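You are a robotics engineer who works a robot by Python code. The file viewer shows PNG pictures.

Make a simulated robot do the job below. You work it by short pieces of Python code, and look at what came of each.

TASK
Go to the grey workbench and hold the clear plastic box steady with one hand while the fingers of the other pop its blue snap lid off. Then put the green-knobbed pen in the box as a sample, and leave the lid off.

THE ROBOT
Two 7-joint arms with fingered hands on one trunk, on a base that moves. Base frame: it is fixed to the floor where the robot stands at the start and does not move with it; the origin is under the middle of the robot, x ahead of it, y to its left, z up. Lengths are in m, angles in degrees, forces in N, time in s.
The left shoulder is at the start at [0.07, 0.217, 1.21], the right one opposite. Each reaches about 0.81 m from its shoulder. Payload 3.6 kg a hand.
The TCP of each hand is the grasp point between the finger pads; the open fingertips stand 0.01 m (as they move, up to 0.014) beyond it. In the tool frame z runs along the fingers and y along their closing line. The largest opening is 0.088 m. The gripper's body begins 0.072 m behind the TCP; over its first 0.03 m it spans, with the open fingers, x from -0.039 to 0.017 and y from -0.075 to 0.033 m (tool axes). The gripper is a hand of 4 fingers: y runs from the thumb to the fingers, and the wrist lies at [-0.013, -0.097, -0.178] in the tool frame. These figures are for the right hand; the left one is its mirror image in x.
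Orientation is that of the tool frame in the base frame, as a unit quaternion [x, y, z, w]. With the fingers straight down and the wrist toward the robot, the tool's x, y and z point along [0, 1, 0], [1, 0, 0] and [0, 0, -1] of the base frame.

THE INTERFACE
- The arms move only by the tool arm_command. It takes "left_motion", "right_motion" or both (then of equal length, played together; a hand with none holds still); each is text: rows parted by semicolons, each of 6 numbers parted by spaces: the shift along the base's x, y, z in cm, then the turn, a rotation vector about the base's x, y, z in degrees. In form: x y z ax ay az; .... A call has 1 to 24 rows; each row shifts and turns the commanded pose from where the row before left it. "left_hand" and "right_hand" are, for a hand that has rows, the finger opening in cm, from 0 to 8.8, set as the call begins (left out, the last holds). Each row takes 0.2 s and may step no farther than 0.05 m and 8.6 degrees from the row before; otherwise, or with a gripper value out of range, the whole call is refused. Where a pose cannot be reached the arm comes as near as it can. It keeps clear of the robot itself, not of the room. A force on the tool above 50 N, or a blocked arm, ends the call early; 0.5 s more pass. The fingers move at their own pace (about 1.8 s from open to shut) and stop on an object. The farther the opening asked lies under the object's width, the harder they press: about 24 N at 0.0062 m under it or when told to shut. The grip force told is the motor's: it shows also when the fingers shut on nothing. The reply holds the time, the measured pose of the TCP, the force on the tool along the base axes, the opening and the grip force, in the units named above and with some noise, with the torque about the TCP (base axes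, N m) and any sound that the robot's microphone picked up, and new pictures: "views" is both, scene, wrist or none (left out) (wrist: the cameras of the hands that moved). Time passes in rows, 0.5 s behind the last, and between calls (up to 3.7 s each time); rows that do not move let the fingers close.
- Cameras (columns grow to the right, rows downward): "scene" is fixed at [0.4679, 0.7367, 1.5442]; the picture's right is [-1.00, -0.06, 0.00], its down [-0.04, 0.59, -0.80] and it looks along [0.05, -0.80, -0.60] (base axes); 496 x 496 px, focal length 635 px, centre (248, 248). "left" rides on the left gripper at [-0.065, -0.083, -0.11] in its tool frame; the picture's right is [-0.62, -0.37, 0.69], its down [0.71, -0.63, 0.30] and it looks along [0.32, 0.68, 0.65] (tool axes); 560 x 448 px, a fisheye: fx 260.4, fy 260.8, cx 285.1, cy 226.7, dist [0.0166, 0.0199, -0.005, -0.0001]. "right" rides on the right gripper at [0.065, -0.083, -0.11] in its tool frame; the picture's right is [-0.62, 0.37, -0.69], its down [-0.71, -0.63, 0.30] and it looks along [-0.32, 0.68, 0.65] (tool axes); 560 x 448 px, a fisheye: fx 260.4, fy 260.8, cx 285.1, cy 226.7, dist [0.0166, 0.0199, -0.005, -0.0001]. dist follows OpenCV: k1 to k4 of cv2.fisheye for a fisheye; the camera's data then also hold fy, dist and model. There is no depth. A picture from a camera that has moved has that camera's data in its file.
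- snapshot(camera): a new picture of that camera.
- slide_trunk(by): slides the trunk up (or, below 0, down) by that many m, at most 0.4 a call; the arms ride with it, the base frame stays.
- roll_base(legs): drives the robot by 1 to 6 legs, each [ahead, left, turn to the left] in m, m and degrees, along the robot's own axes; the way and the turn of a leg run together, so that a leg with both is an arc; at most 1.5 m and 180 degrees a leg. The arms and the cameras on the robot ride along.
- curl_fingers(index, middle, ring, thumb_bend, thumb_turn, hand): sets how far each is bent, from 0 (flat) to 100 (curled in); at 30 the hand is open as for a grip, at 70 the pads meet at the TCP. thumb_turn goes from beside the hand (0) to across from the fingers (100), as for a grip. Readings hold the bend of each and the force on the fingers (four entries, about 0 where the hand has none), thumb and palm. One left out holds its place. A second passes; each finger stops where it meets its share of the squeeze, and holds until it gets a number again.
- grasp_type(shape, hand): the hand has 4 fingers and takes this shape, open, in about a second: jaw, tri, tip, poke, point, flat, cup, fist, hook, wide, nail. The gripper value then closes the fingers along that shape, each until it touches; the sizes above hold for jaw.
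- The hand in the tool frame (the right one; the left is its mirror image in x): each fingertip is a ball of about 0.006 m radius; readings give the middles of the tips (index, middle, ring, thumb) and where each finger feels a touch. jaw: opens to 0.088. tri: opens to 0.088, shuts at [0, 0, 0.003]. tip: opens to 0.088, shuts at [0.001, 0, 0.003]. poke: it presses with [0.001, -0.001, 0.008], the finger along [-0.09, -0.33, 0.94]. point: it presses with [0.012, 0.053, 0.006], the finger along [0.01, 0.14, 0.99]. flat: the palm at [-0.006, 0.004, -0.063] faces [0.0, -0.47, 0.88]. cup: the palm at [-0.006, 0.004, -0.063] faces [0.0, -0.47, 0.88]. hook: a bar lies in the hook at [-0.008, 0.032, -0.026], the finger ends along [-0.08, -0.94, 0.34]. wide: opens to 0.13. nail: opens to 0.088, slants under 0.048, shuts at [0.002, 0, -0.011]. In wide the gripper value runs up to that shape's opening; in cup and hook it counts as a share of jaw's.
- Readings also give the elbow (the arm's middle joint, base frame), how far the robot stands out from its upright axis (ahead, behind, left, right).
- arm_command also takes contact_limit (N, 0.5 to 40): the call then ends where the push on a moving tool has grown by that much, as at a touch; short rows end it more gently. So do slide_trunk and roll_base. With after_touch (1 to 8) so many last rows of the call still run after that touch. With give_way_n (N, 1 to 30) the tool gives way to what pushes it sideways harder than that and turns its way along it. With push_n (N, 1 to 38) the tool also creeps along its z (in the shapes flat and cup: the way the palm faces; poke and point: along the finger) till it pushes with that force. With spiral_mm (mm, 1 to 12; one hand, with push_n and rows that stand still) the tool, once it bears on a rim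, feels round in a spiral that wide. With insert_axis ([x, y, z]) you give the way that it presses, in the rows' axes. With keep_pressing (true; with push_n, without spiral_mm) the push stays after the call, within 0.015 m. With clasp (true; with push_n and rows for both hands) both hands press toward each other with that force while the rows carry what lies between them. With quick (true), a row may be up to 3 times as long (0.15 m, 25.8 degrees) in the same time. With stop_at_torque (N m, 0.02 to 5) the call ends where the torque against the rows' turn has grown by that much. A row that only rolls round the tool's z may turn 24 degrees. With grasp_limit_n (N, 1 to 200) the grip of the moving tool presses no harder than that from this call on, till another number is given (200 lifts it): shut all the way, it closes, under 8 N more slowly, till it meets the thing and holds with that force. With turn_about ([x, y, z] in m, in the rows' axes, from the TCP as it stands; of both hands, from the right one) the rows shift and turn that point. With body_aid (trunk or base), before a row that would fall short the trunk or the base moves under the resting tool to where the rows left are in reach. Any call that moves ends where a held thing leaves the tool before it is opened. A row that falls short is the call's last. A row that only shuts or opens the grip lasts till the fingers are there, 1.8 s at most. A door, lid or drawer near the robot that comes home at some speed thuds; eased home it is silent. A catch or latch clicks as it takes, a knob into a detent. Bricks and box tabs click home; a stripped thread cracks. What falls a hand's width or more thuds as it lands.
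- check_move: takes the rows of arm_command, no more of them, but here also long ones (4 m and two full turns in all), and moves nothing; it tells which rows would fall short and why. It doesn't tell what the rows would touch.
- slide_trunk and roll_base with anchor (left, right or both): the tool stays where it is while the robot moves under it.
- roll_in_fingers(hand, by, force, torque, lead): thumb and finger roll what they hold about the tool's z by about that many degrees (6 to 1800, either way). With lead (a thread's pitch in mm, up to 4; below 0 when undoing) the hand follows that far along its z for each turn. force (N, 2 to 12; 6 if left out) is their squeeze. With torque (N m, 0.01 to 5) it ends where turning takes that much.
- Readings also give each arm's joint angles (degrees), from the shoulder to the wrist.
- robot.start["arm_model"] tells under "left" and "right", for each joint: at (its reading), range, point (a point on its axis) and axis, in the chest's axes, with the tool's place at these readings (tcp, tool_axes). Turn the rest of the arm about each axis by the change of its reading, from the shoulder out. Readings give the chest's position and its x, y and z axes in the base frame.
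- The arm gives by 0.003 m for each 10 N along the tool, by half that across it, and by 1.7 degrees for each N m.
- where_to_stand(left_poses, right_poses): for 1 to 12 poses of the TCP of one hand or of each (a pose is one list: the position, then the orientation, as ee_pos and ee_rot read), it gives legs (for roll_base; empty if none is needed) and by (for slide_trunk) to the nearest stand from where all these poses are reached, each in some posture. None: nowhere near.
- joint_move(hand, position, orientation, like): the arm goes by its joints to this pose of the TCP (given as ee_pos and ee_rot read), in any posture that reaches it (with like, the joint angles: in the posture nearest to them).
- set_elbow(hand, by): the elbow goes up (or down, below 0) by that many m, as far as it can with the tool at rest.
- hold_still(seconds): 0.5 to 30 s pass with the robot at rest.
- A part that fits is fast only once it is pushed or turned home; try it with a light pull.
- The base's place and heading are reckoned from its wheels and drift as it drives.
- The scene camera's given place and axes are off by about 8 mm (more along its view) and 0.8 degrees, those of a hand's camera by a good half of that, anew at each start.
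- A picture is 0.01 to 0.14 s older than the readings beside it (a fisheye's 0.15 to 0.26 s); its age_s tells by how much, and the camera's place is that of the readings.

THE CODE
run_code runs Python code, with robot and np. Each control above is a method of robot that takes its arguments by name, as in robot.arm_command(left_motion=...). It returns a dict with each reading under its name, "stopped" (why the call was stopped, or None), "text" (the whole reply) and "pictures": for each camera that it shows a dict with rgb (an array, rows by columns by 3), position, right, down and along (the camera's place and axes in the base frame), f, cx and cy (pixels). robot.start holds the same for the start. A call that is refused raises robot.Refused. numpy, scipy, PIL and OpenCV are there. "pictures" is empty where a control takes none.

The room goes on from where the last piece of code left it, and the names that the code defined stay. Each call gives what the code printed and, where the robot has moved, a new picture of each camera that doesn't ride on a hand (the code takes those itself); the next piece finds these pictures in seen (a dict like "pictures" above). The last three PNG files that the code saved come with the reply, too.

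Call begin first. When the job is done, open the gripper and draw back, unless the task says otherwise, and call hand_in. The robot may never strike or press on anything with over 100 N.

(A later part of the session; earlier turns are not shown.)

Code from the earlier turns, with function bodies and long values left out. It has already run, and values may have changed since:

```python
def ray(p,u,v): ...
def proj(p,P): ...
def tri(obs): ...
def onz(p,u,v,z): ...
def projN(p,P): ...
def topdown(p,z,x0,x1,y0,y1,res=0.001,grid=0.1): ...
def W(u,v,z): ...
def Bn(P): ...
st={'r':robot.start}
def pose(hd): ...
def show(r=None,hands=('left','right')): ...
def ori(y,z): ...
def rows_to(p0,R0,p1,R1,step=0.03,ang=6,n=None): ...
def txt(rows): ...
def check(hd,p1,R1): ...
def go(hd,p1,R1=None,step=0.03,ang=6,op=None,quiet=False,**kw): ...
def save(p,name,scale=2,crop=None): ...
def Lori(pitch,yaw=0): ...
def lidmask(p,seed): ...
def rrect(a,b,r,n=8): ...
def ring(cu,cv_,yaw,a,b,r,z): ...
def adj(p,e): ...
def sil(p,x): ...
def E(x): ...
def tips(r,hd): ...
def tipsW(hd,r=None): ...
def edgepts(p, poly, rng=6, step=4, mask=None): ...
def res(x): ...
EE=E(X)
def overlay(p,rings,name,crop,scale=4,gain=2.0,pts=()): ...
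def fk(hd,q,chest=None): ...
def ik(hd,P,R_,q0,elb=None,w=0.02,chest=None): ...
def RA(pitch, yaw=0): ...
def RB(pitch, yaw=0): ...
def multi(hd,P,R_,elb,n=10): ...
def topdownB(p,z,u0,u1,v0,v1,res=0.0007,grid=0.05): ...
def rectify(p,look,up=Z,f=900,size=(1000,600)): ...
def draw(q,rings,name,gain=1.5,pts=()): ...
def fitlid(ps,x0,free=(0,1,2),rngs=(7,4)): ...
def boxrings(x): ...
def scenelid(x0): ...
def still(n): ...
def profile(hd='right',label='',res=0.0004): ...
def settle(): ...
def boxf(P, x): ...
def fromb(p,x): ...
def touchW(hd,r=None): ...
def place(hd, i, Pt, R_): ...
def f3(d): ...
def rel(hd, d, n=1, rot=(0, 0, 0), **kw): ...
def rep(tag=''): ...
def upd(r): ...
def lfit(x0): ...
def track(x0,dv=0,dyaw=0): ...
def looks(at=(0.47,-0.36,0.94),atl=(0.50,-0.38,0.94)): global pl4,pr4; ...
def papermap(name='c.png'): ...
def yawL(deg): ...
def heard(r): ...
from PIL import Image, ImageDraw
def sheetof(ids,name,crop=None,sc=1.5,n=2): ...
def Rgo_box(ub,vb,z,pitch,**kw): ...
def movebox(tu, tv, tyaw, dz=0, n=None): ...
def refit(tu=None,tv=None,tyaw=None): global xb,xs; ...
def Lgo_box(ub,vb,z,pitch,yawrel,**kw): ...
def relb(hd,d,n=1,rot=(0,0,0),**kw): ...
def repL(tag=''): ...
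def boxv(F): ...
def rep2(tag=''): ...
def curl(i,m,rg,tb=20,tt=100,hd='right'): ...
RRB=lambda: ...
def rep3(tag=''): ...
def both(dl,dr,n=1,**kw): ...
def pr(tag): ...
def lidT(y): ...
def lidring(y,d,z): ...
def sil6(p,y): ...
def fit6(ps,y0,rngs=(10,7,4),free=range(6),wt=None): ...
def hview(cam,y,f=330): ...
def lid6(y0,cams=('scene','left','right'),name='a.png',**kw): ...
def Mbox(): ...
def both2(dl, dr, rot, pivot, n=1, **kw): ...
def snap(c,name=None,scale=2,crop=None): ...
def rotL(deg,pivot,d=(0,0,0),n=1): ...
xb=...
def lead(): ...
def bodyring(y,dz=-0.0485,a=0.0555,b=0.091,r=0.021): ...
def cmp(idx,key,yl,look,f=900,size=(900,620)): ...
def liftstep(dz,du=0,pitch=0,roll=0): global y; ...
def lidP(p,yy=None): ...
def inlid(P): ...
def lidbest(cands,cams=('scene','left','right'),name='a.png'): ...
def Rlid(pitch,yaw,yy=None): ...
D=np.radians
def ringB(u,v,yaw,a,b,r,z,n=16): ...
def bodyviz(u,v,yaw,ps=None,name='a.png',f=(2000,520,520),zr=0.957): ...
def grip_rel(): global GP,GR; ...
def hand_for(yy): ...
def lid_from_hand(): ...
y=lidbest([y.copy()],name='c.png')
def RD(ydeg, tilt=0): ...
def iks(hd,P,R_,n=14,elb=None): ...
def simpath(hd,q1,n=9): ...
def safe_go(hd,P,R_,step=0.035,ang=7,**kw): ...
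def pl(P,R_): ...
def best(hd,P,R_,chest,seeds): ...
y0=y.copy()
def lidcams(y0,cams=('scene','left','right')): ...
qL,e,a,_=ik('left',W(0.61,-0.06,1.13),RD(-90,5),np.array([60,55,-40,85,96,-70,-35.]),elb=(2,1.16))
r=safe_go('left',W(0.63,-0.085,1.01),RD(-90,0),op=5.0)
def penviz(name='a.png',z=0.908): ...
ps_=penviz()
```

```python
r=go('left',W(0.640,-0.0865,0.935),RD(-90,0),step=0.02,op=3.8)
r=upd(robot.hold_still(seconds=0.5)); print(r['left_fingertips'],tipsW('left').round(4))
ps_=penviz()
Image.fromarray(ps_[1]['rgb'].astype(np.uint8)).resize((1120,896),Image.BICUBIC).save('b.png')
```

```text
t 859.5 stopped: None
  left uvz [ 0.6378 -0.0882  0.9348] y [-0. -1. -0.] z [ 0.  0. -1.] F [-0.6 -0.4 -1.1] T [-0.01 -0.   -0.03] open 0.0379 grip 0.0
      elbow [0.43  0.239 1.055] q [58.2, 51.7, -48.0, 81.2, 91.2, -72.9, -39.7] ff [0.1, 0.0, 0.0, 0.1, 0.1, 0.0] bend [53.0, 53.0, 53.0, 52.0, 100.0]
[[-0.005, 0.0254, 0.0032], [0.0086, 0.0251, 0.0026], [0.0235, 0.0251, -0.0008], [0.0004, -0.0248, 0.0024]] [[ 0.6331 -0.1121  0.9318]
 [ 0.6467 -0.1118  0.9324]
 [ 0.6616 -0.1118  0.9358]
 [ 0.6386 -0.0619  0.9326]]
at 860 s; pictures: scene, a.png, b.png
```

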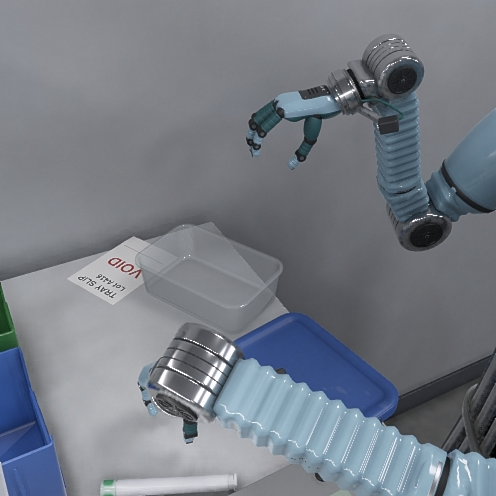

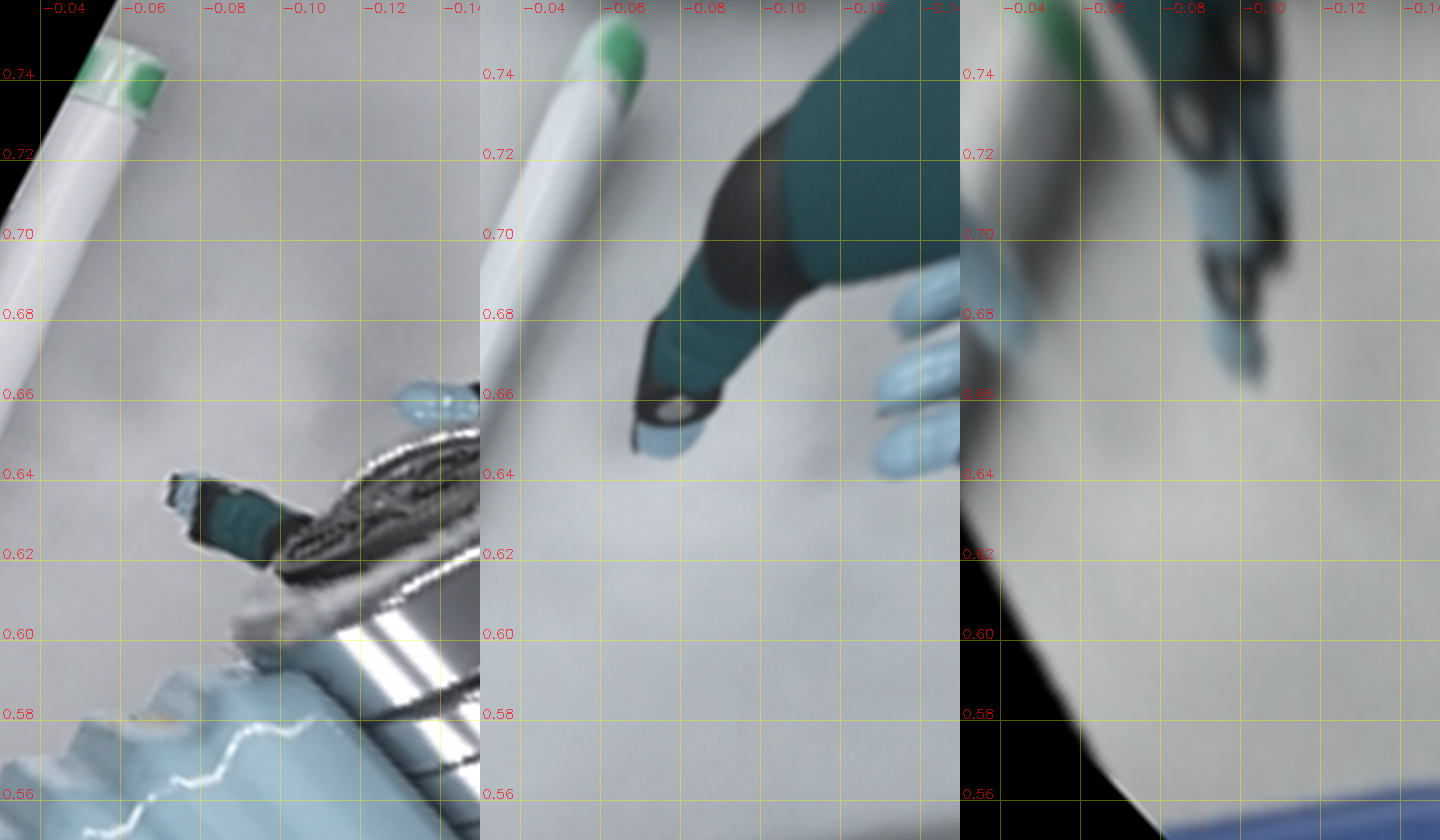

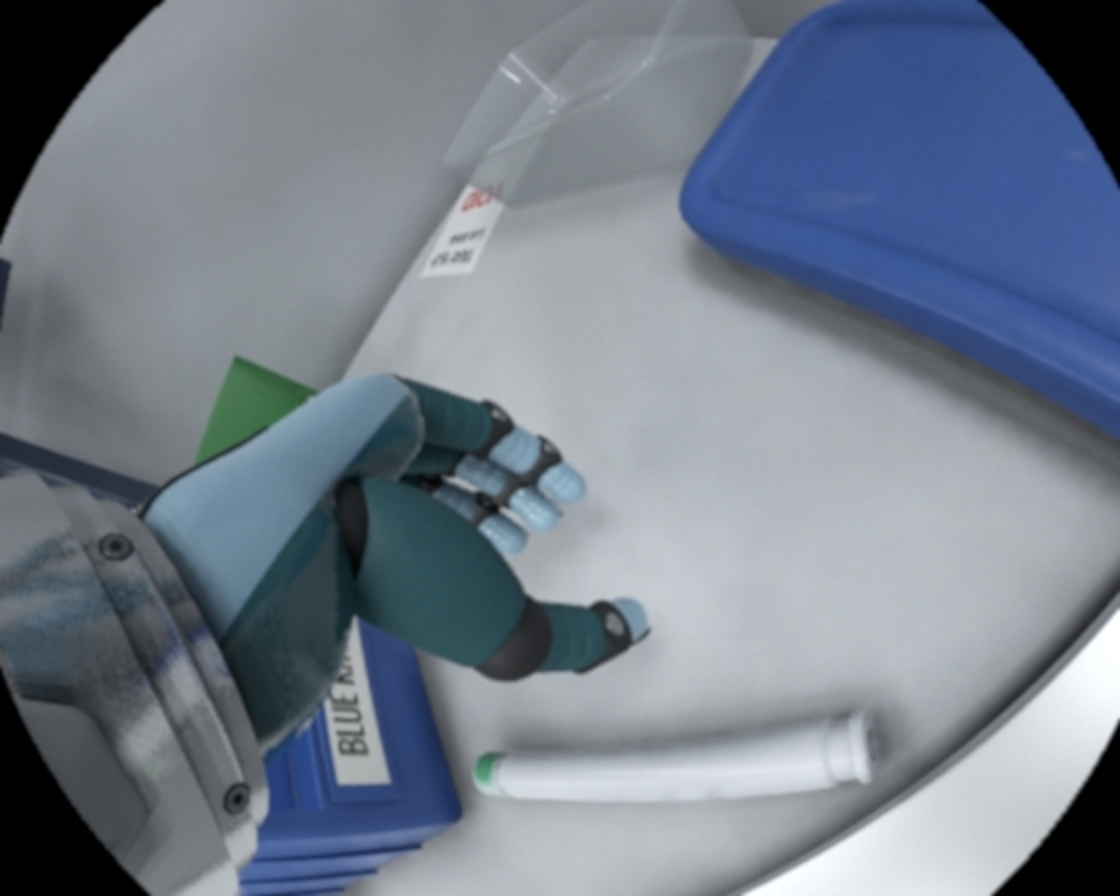

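```python
r=rel('left',[0,0,0.06],n=4); show(r,('left',))
def penviz(name='a.png',z=0.908,box=(0.55,0.80,-0.12,0.05)):
    ps=[adj(snap('scene'),EE['S']),adj(snap('left'),EE['L']),adj(snap('right'),EE['R'])]
    Image.fromarray(np.hstack([topdownB(p,z,*box,0.0003,grid=0.02) for p in ps])).save(name); return ps
ps_=penviz('a.png')
r=upd(robot.hold_still(seconds=1.5))
ps_=penviz('c.png')
Image.fromarray(ps_[1]['rgb'].astype(np.uint8)).resize((1120,896),Image.BICUBIC).save('b.png')
```

```text
t 861.1 stopped: None
  left uvz [ 0.6357 -0.088   0.9967] y [-0. -1. -0.] z [ 0.  0. -1.] F [ 0.1 -0.6 -0.2] T [-0.01 -0.01  0.01] open 0.0379 grip 0.1
      elbow [0.437 0.234 1.072] q [64.2, 51.2, -46.0, 81.4, 91.7, -79.8, -36.3] ff [0.0, 0.1, 0.1, 0.1, 0.0, 0.0] bend [53.0, 53.0, 53.0, 52.0, 100.0]
at 863 s; pictures: scene, a.png, c.png, b.png
```

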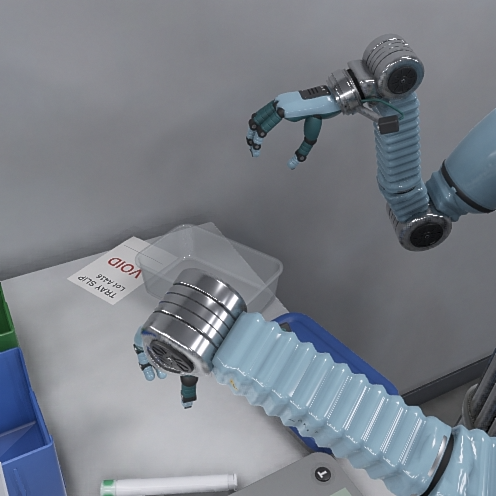

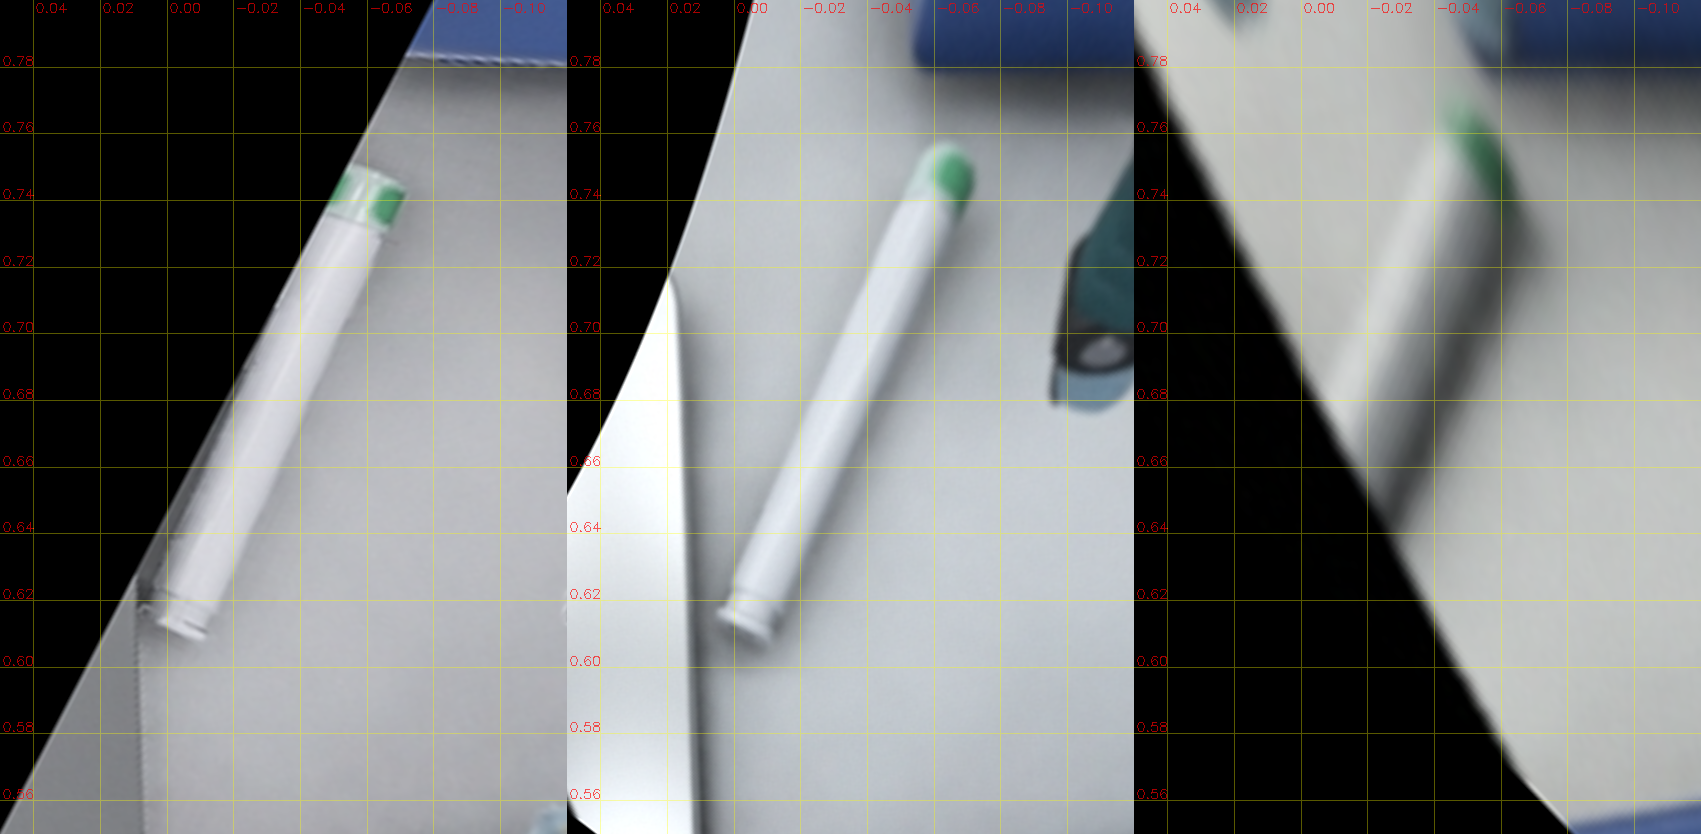

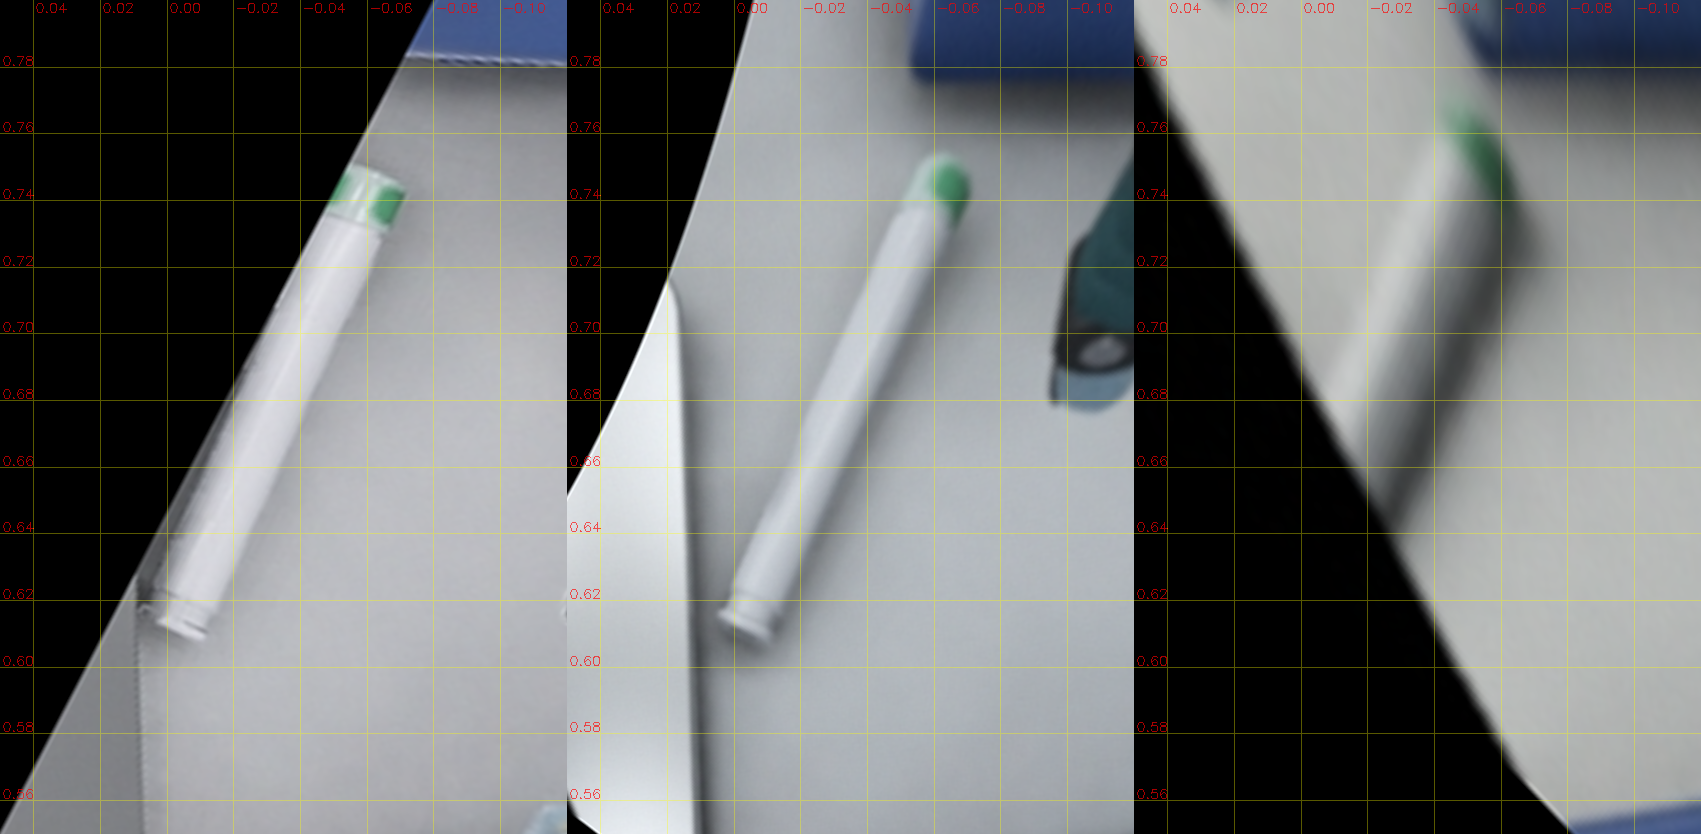

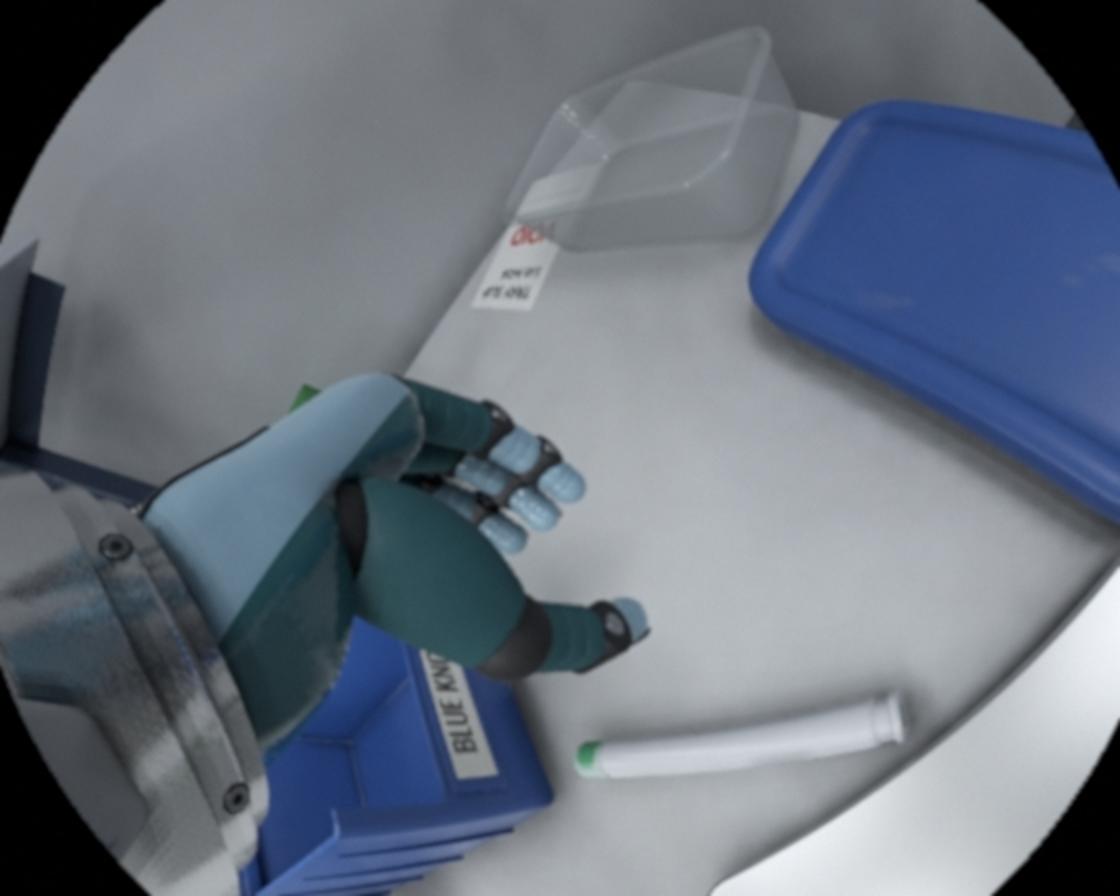

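```python
pc=np.array([0.680,-0.0328]); pa=-23.5; pd=np.array([np.cos(D(pa)),np.sin(D(pa))]); G=pc-0.008*pd
r=safe_go('left',W(*G,0.985),RD(pa-90),step=0.02,ang=5)
r=go('left',W(*G,0.94),RD(pa-90),step=0.012,op=3.2,contact_limit=3)
r=upd(robot.hold_still(seconds=0.6)); print(tipsW('left').round(4))
ps_=penviz('a.png')
Image.fromarray(ps_[1]['rgb'].astype(np.uint8)).resize((1120,896),Image.BICUBIC).save('b.png')
```

```text
every row is in reach
left fingertips at the last pose, as now bent (base frame): [[0.589, 0.302, 0.98], [0.603, 0.304, 0.98], [0.616, 0.306, 0.983], [0.587, 0.354, 0.981]]
t 864.0 stopped: None
  left uvz [ 0.6737 -0.0314  0.9849] y [-0.39 -0.92  0.  ] z [-0.01 -0.   -1.  ] F [-0.2 -0.3  0.6] T [ 0.03 -0.03  0.  ] open 0.0379 grip 0.0
      elbow [0.449 0.207 1.091] q [71.0, 45.8, -47.3, 56.6, 99.2, -96.5, -72.6] ff [0.1, 0.0, 0.0, 0.1, 0.0, 0.0] bend [53.0, 53.0, 53.0, 52.0, 100.0]
t 866.3 stopped: None
  left uvz [ 0.6733 -0.0266  0.9373] y [-0.4  -0.92 -0.  ] z [ 0. -0. -1.] F [0.9 0.1 0.5] T [0.02 0.03 0.01] open 0.0309 grip 0.1
      elbow [0.442 0.21  1.071] q [65.5, 46.5, -47.0, 57.6, 98.6, -92.5, -76.0] ff [0.0, 0.1, 0.1, 0.0, 0.0, 0.0] bend [55.0, 56.0, 56.0, 56.0, 100.0]
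[[ 0.66   -0.0448  0.9335]
 [ 0.6732 -0.0499  0.9338]
 [ 0.6859 -0.0562  0.9373]
 [ 0.6816 -0.0058  0.9343]]
at 867 s; pictures: scene, a.png, b.png
```

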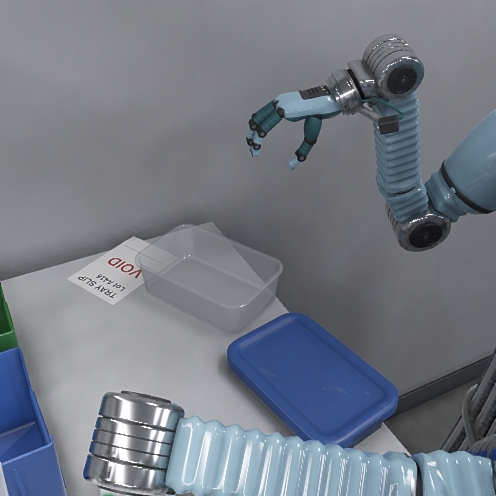

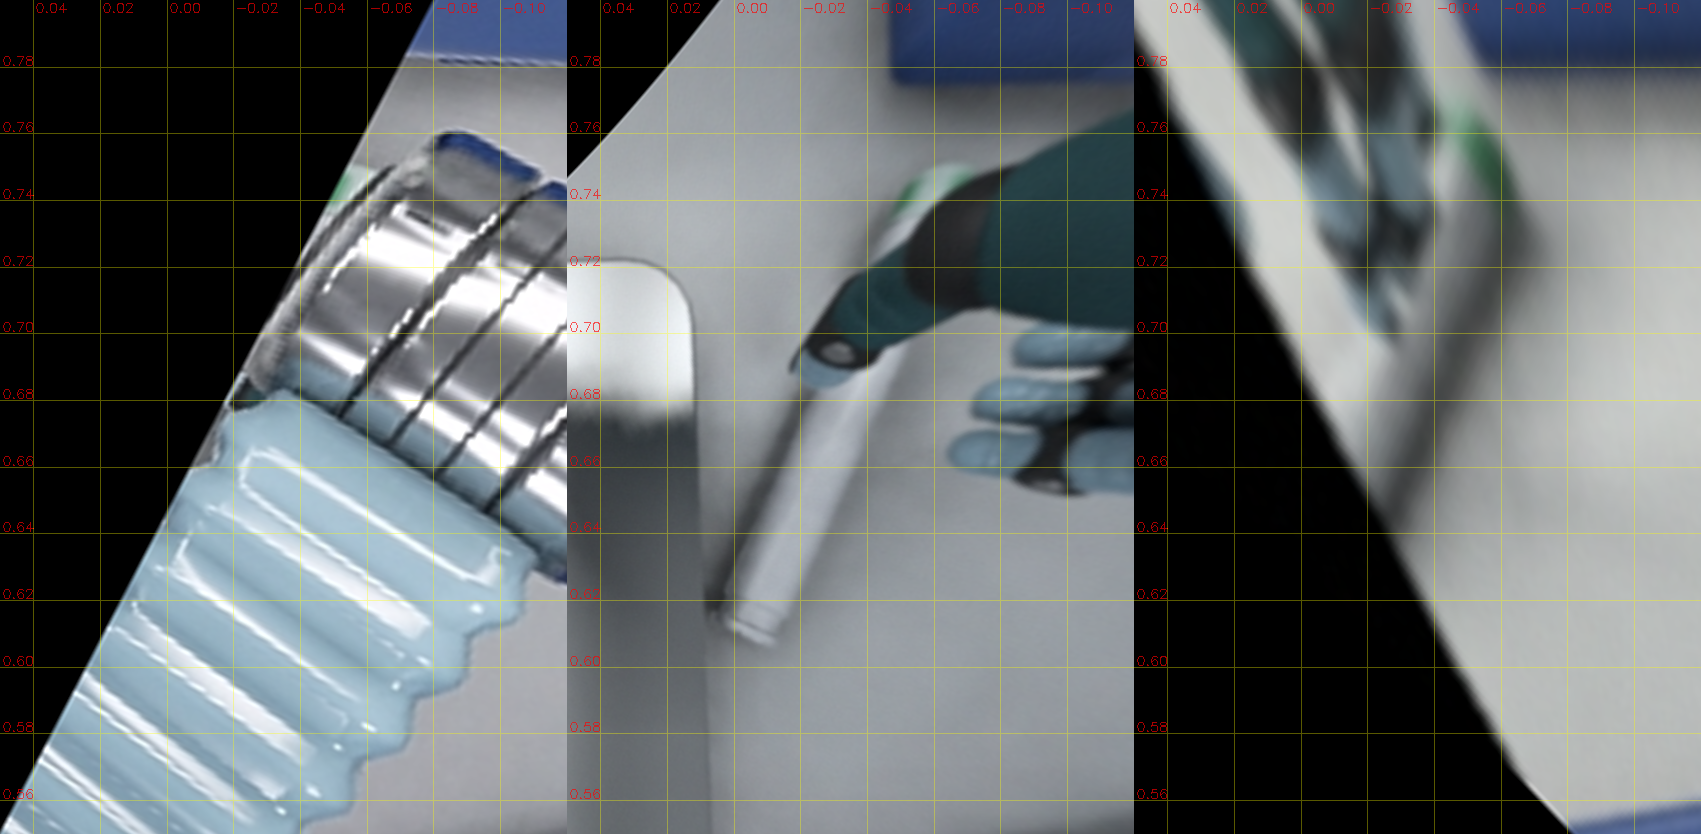

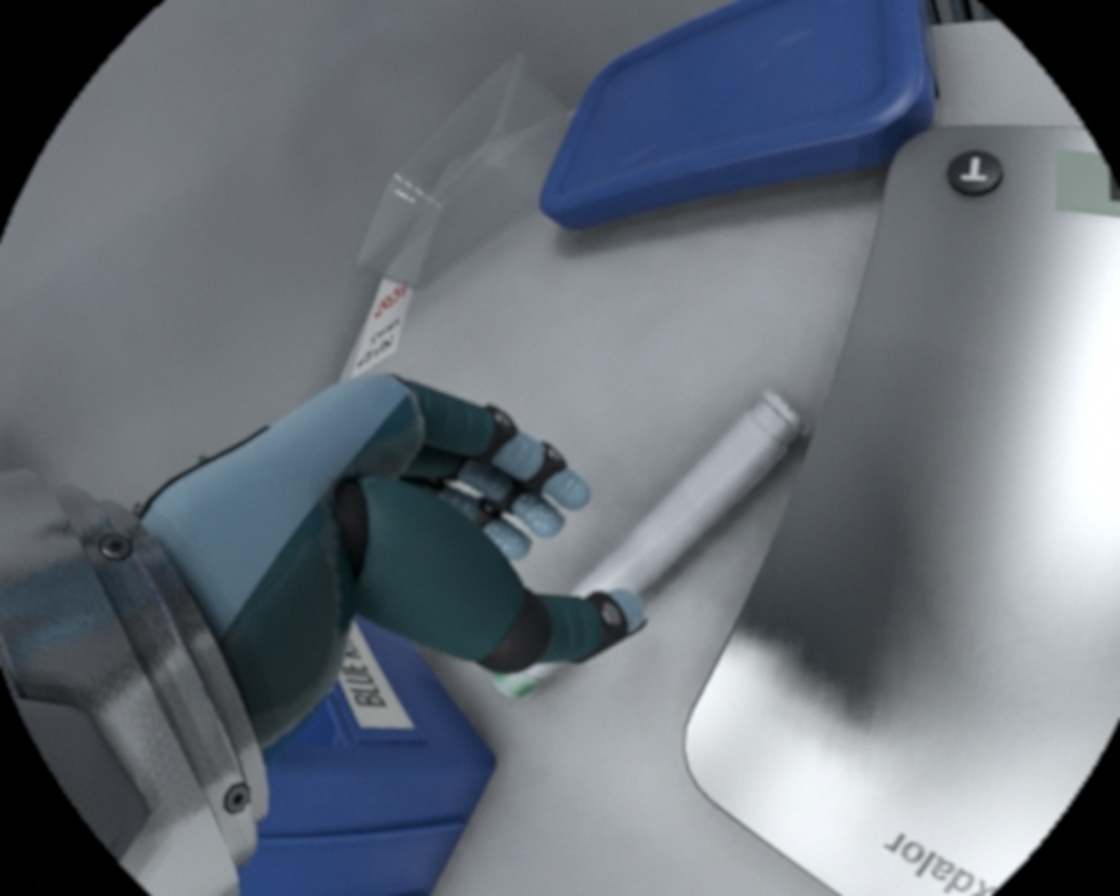

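```python
T=tipsW('left')
r=rel('left',[-0.0015,-0.0035,-0.013],n=3,contact_limit=2); T=tipsW('left'); print(T.round(4))
r=rel('left',[0,0,0.9078-T[0,2]],n=5,contact_limit=2); show(r,('left',)); print(tipsW('left').round(4))
ps_=penviz('a.png')
Image.fromarray(ps_[1]['rgb'].astype(np.uint8)).resize((1120,896),Image.BICUBIC).save('b.png')
```

```text
[[ 0.6581 -0.049   0.9232]
 [ 0.6713 -0.0542  0.9235]
 [ 0.684  -0.0604  0.927 ]
 [ 0.6797 -0.01    0.924 ]]
t 869.3 stopped: None
  left uvz [ 0.6718 -0.0305  0.9095] y [-0.4  -0.92 -0.  ] z [ 0. -0. -1.] F [-0.6  0.3  0.2] T [ 0.04 -0.03 -0.01] open 0.0309 grip 0.1
      elbow [0.441 0.208 1.062] q [62.8, 45.7, -47.1, 56.9, 98.1, -90.1, -77.7] ff [0.1, 0.0, 0.0, 0.0, 0.1, 0.0] bend [55.0, 56.0, 56.0, 56.0, 100.0]
[[ 0.6586 -0.0486  0.9059]
 [ 0.6718 -0.0538  0.9062]
 [ 0.6845 -0.06    0.9097]
 [ 0.6802 -0.0096  0.9067]]
at 869 s; pictures: scene, a.png, b.png
```

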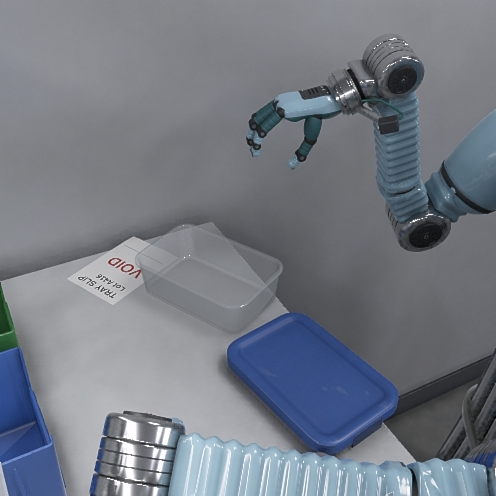

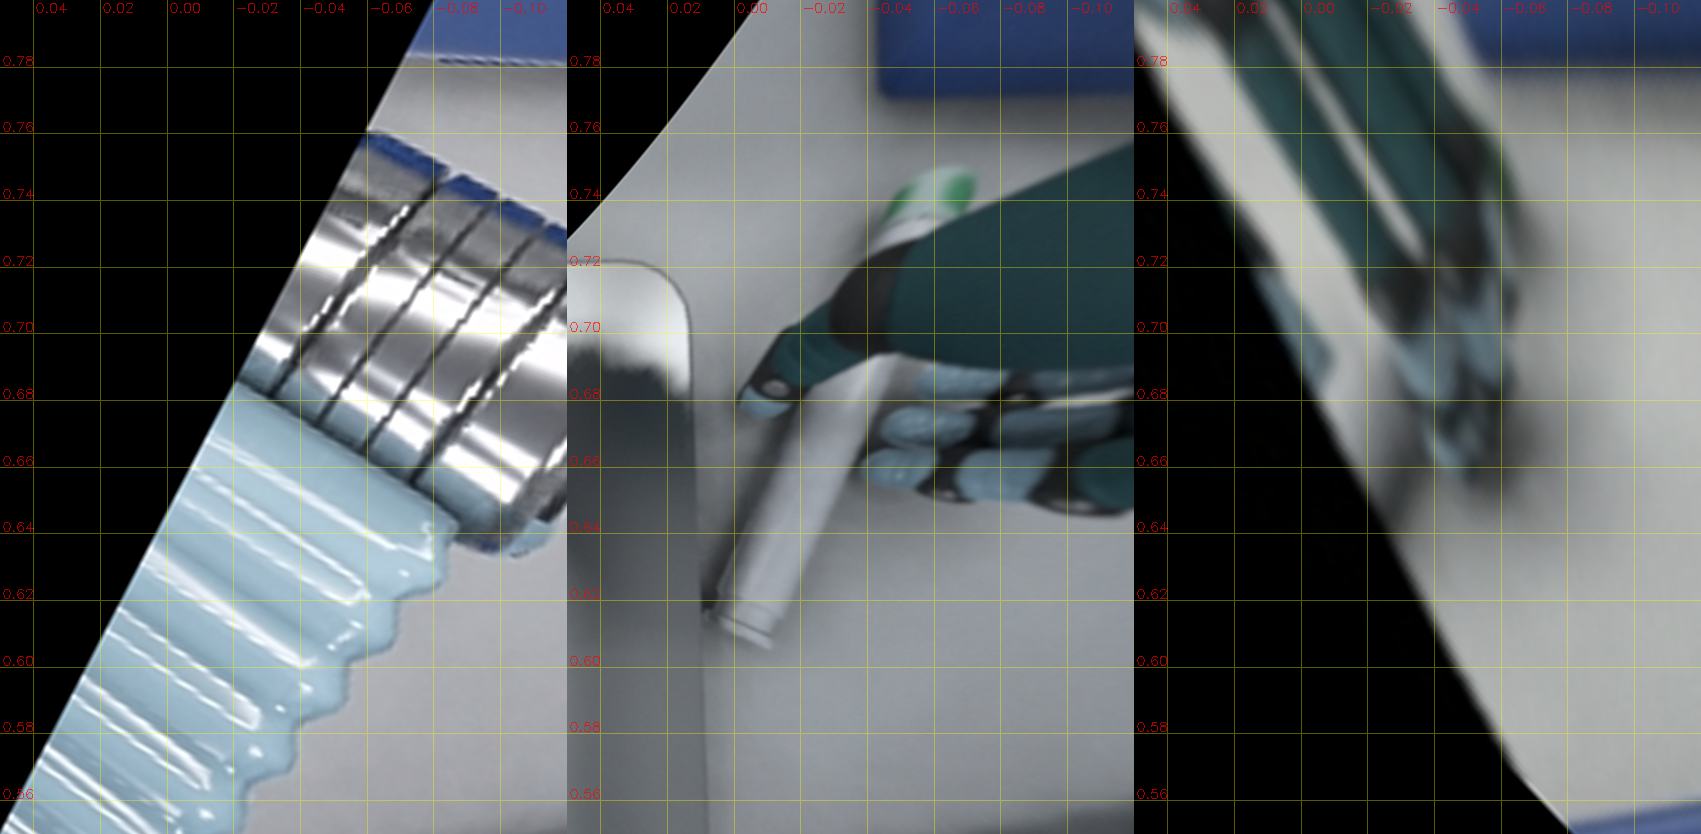

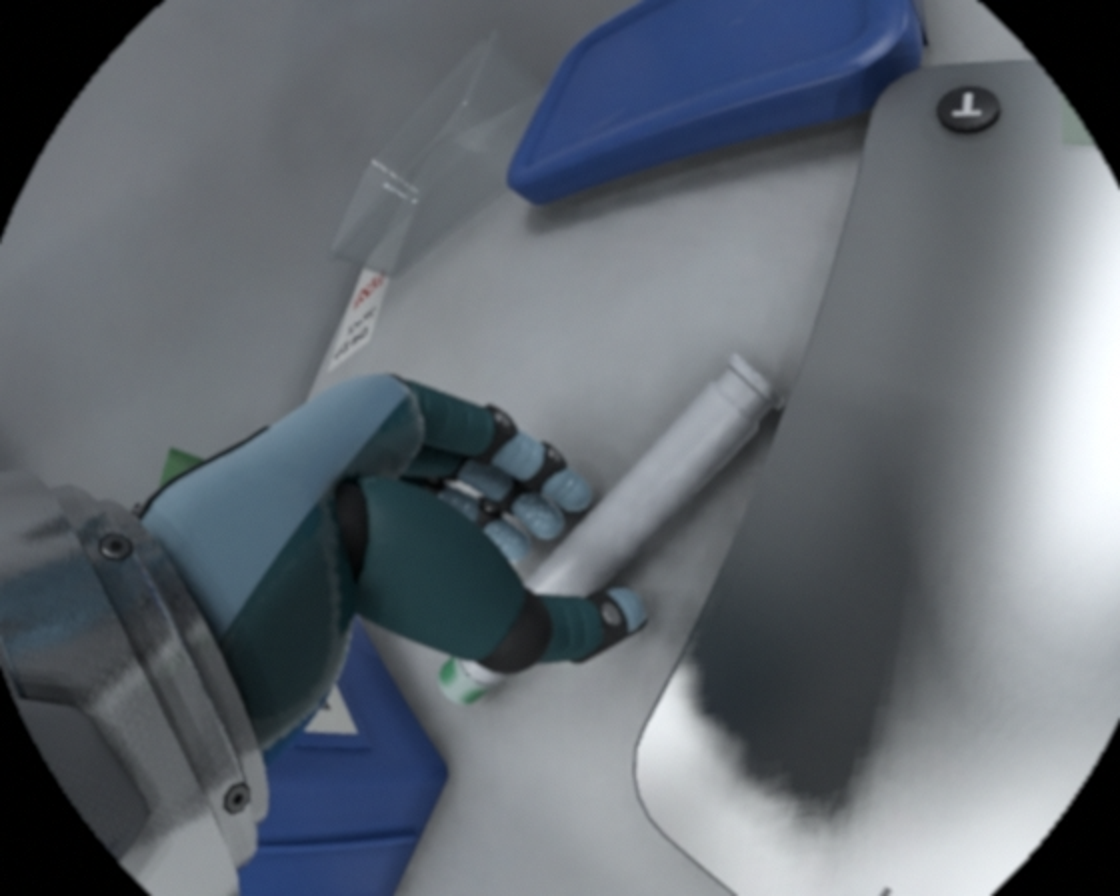

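```python
r=upd(robot.arm_command(left_motion=still(5),left_hand=0,grasp_limit_n=9)); show(r,('left',)); print(tipsW('left').round(4))
if r['left_opening']>0.009:
    r=rel('left',[0,-0.003,0.024],n=4); show(r,('left',))
    r=upd(robot.hold_still(seconds=0.6)); print(r['left_mean force'],r['left_opening'],r['left_finger forces'])
a=snap('left'); b=snap('right')
Image.fromarray(a['rgb'].astype(np.uint8)).resize((1120,896),Image.BICUBIC).save('b.png')
draw(rectify(adj(b,EE['R']),W(0.67,-0.03,0.93),f=1500,size=(900,600)),[],'a.png',gain=1.2);
```

```text
t 871.1 stopped: None
  left uvz [ 0.6717 -0.0307  0.9097] y [-0.4  -0.92 -0.  ] z [ 0. -0. -1.] F [ 0.  -0.1  1.1] T [-0.01 -0.01 -0.01] open 0.0118 grip 8.9
      elbow [0.441 0.208 1.062] q [62.8, 45.7, -47.1, 56.9, 98.1, -90.0, -77.7] ff [6.8, 1.0, 2.2, 0.1, 10.3, 0.0] bend [65.0, 66.0, 67.0, 63.0, 100.0]
   left_touch [[-0.0051, 0.007, 0.0028], [0.0087, 0.0059, 0.0018], [0.0231, 0.0044, 0.0013], [-0.0005, -0.0119, 0.0029]]
[[ 0.6627 -0.0371  0.9058]
 [ 0.6763 -0.0449  0.9073]
 [ 0.6895 -0.0478  0.9084]
 [ 0.677  -0.0156  0.9062]]
t 872.2 stopped: None
  left uvz [ 0.6722 -0.0328  0.9333] y [-0.4  -0.92 -0.  ] z [ 0. -0. -1.] F [-0.   0.4  0.1] T [-0.03  0.02  0.  ] open 0.0114 grip 9.3
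      elbow [0.44  0.207 1.065] q [64.8, 45.6, -46.5, 57.6, 97.9, -92.0, -75.7] ff [6.8, 1.1, 2.0, 0.1, 10.2, 0.0] bend [65.0, 66.0, 67.0, 63.0, 100.0]
   left_touch [[-0.0046, 0.0067, 0.0021], [0.0088, 0.0061, 0.0019], [0.0232, 0.0051, 0.0013], [-0.0003, -0.0122, 0.0023]]
[-0.03, -0.17, -0.13] 0.0107 [6.7, 0.8, 2.4, 0.0, 10.3, 0.0]
at 873 s; pictures: scene, b.png, a.png
```

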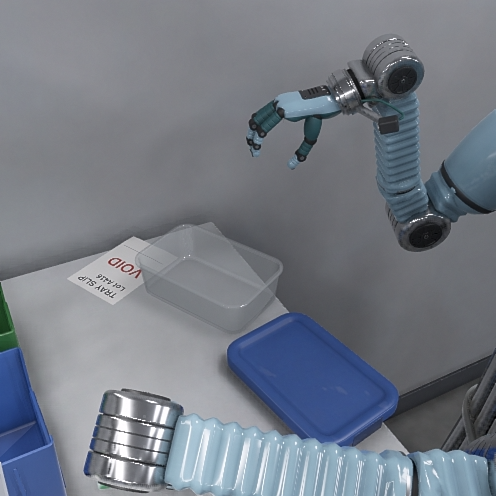

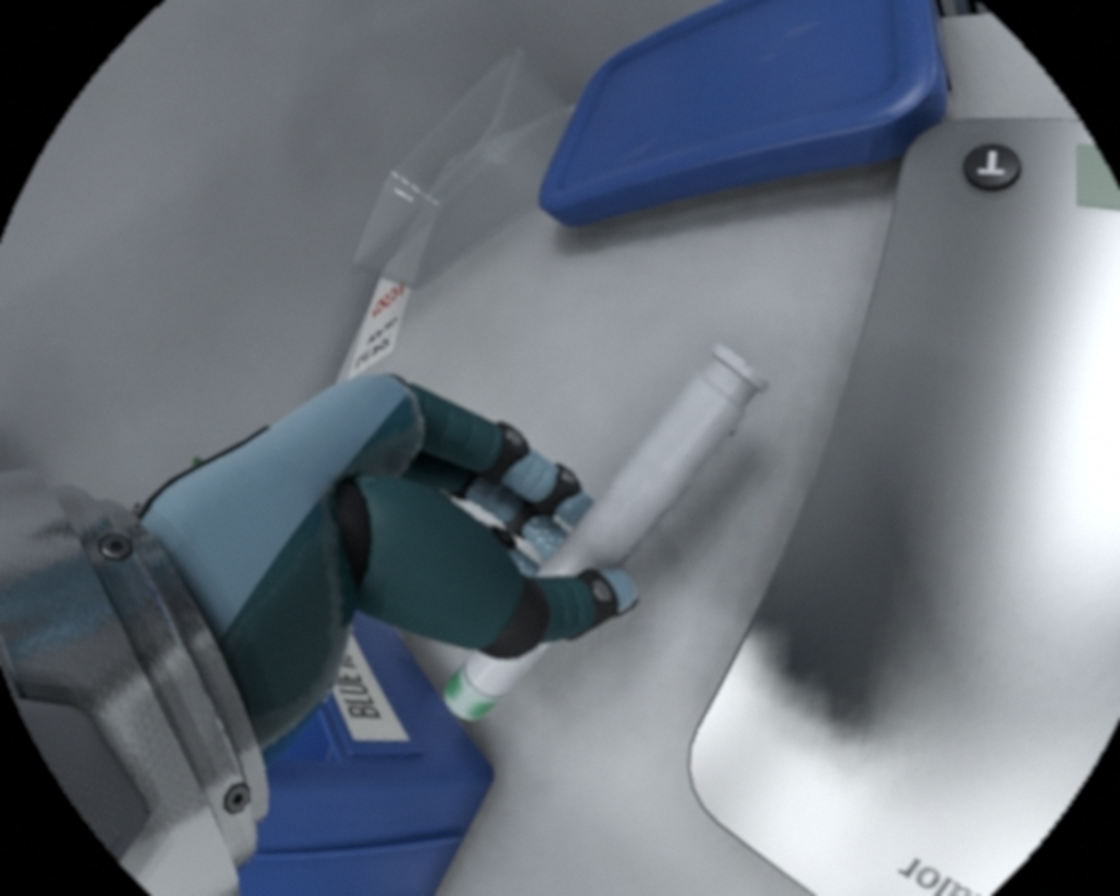

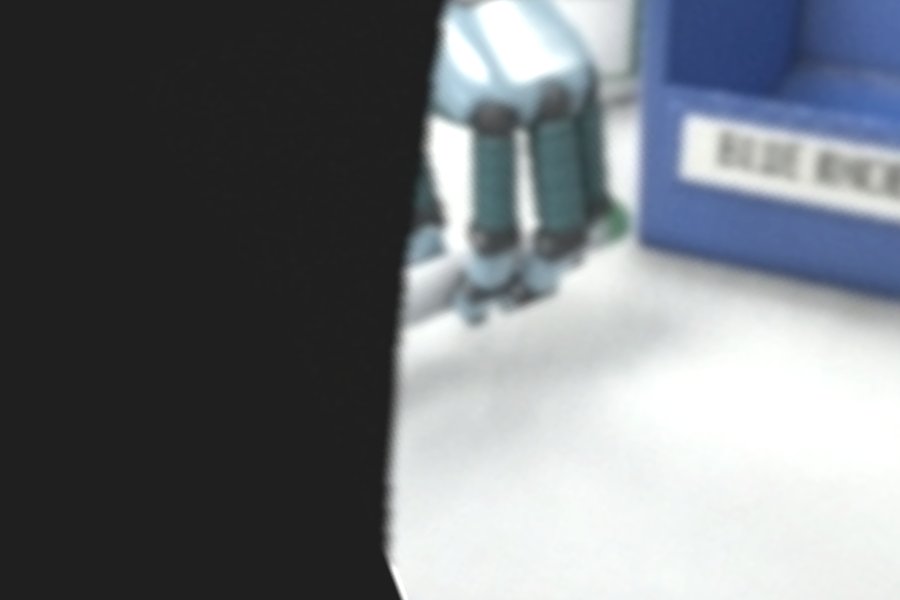

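```python
r=go('left',W(0.655,-0.045,1.005),RD(-115),step=0.018,ang=4,quiet=True)
rr=safe_go('right',W(0.35,-0.36,1.17),RD(-28,18))
yd=-148; xd=np.array([np.cos(D(yd+90)),np.sin(D(yd+90))]); Gb=np.array([0.499,-0.314])-0.0085*xd
r=safe_go('left',W(*Gb,1.005),RD(yd),step=0.02,ang=3.5)
r=upd(robot.hold_still(seconds=0.5)); print(r['left_opening'],r['left_finger forces'])
ps_=bodyviz(0.498,-0.316,26,f=(2000,520,700))
```

```text
every row is in reach
right fingertips at the last pose, as now bent (base frame): [[0.514, -0.117, 1.176], [0.515, -0.131, 1.176], [0.515, -0.145, 1.179], [0.458, -0.126, 1.159]]
t 875.4 stopped: None
  right uvz [ 0.3502 -0.3584  1.1701] y [ 0.84 -0.45  0.31] z [ 0.27 -0.14 -0.95] F [-0.4  0.6 -0.7] T [ 0.01  0.02 -0.02] open 0.0463 grip 0.0
      elbow [ 0.093 -0.44   1.044] q [61.9, 27.3, -25.1, 126.3, 33.8, -115.2, 39.6] ff [0.1, 0.0, 0.1, 0.1, 0.0, 0.0] bend [49.0, 49.0, 49.0, 49.0, 100.0]
   left_touch [[-0.0054, 0.0072, 0.003], [0.009, 0.0062, 0.0016], [0.0228, 0.0051, 0.0013], [-0.0003, -0.0121, 0.0025]]
every row is in reach
left fingertips at the last pose, as now bent (base frame): [[0.574, -0.008, 0.999], [0.586, -0.016, 1.0], [0.6, -0.02, 1.003], [0.59, 0.013, 1.0]]
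t 879.1 stopped: None
  left uvz [ 0.4958 -0.3071  1.0029] y [-0.85 -0.53  0.  ] z [ 0.  0. -1.] F [-0.4 -0.6  0.1] T [ 0.02 -0.02  0.03] open 0.0107 grip 9.0
      elbow [ 0.407 -0.001  1.118] q [82.6, 2.2, -55.4, 37.8, 95.1, -99.5, -79.4] ff [6.8, 0.6, 2.0, 0.0, 9.6, 0.0] bend [66.0, 65.0, 67.0, 63.0, 100.0]
   left_touch [[-0.0048, 0.0068, 0.0032], [0.0078, 0.007, 0.0017], [0.0233, 0.0058, -0.0004], [0.0005, -0.0122, 0.0032]]
0.0106 [7.4, 0.5, 1.4, 0.1, 9.5, 0.0]
at 880 s; pictures: scene, a.png
```

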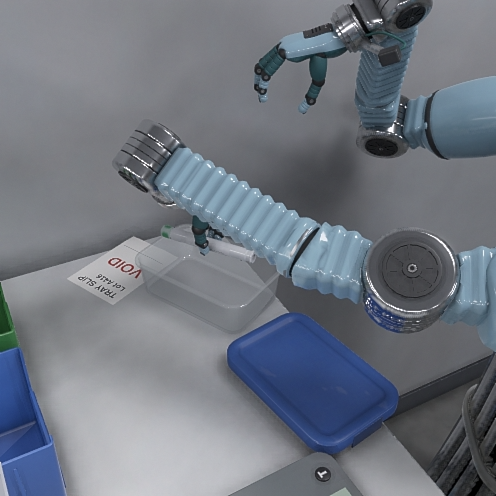

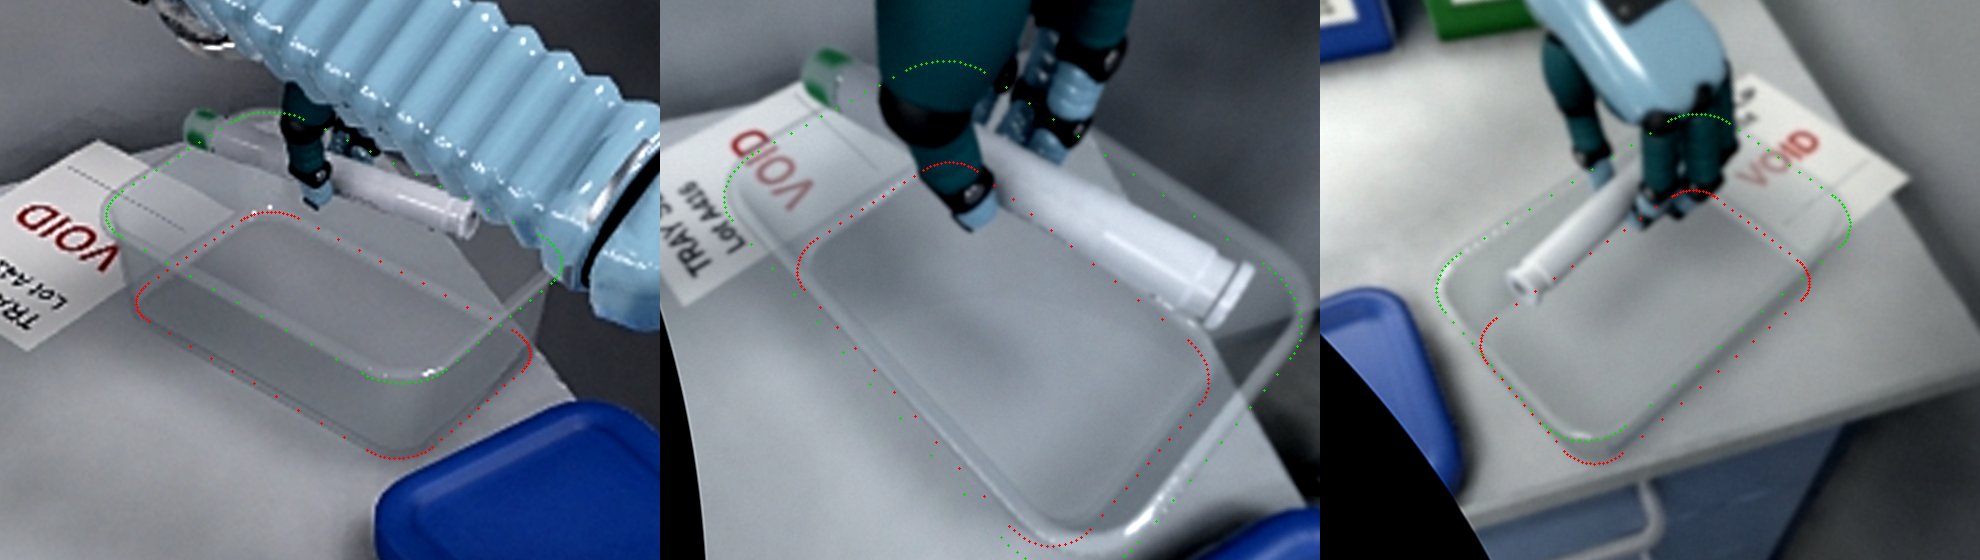

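```python
qs=[rectify(p,W(0.498,-0.316,0.93),f=ff,size=(660,560)) for p,ff in zip(ps_,(2000,520,700))]
def tri2(qs,pts):
    A=np.zeros((3,3)); b=np.zeros(3)
    for q,(x,y_) in zip(qs,pts):
        d=q['along']+(x-q['cx'])/q['f']*q['right']+(y_-q['cy'])/q['f']*q['down']; d/=np.linalg.norm(d); M=np.eye(3)-np.outer(d,d); A+=M; b+=M@q['position']
    return Bn(np.linalg.solve(A,b))
xb[:3]=[0.498,-0.316,D(26)]
n1=tri2(qs,[(470,219),(572,293),(203,288)]); n2=tri2(qs[1:],[(572,293),(203,288)]); f1=tri2(qs[:2],[(188,126),(152,70)])
print(boxf(np.array([n1,n2,f1]),xb).round(4)); print(boxf(tipsW('left'),xb).round(4))
```

```text
[[-0.0063  0.077   1.0036]
 [-0.0073  0.0773  1.0056]
 [ 0.0145 -0.0768  0.9944]]
[[-0.0084  0.0135  0.9988]
 [-0.0085 -0.0021  1.0003]
 [-0.0065 -0.0155  1.0027]
 [ 0.0185  0.0116  0.9995]]
at 880 s; pictures: none, as the robot has not moved
```

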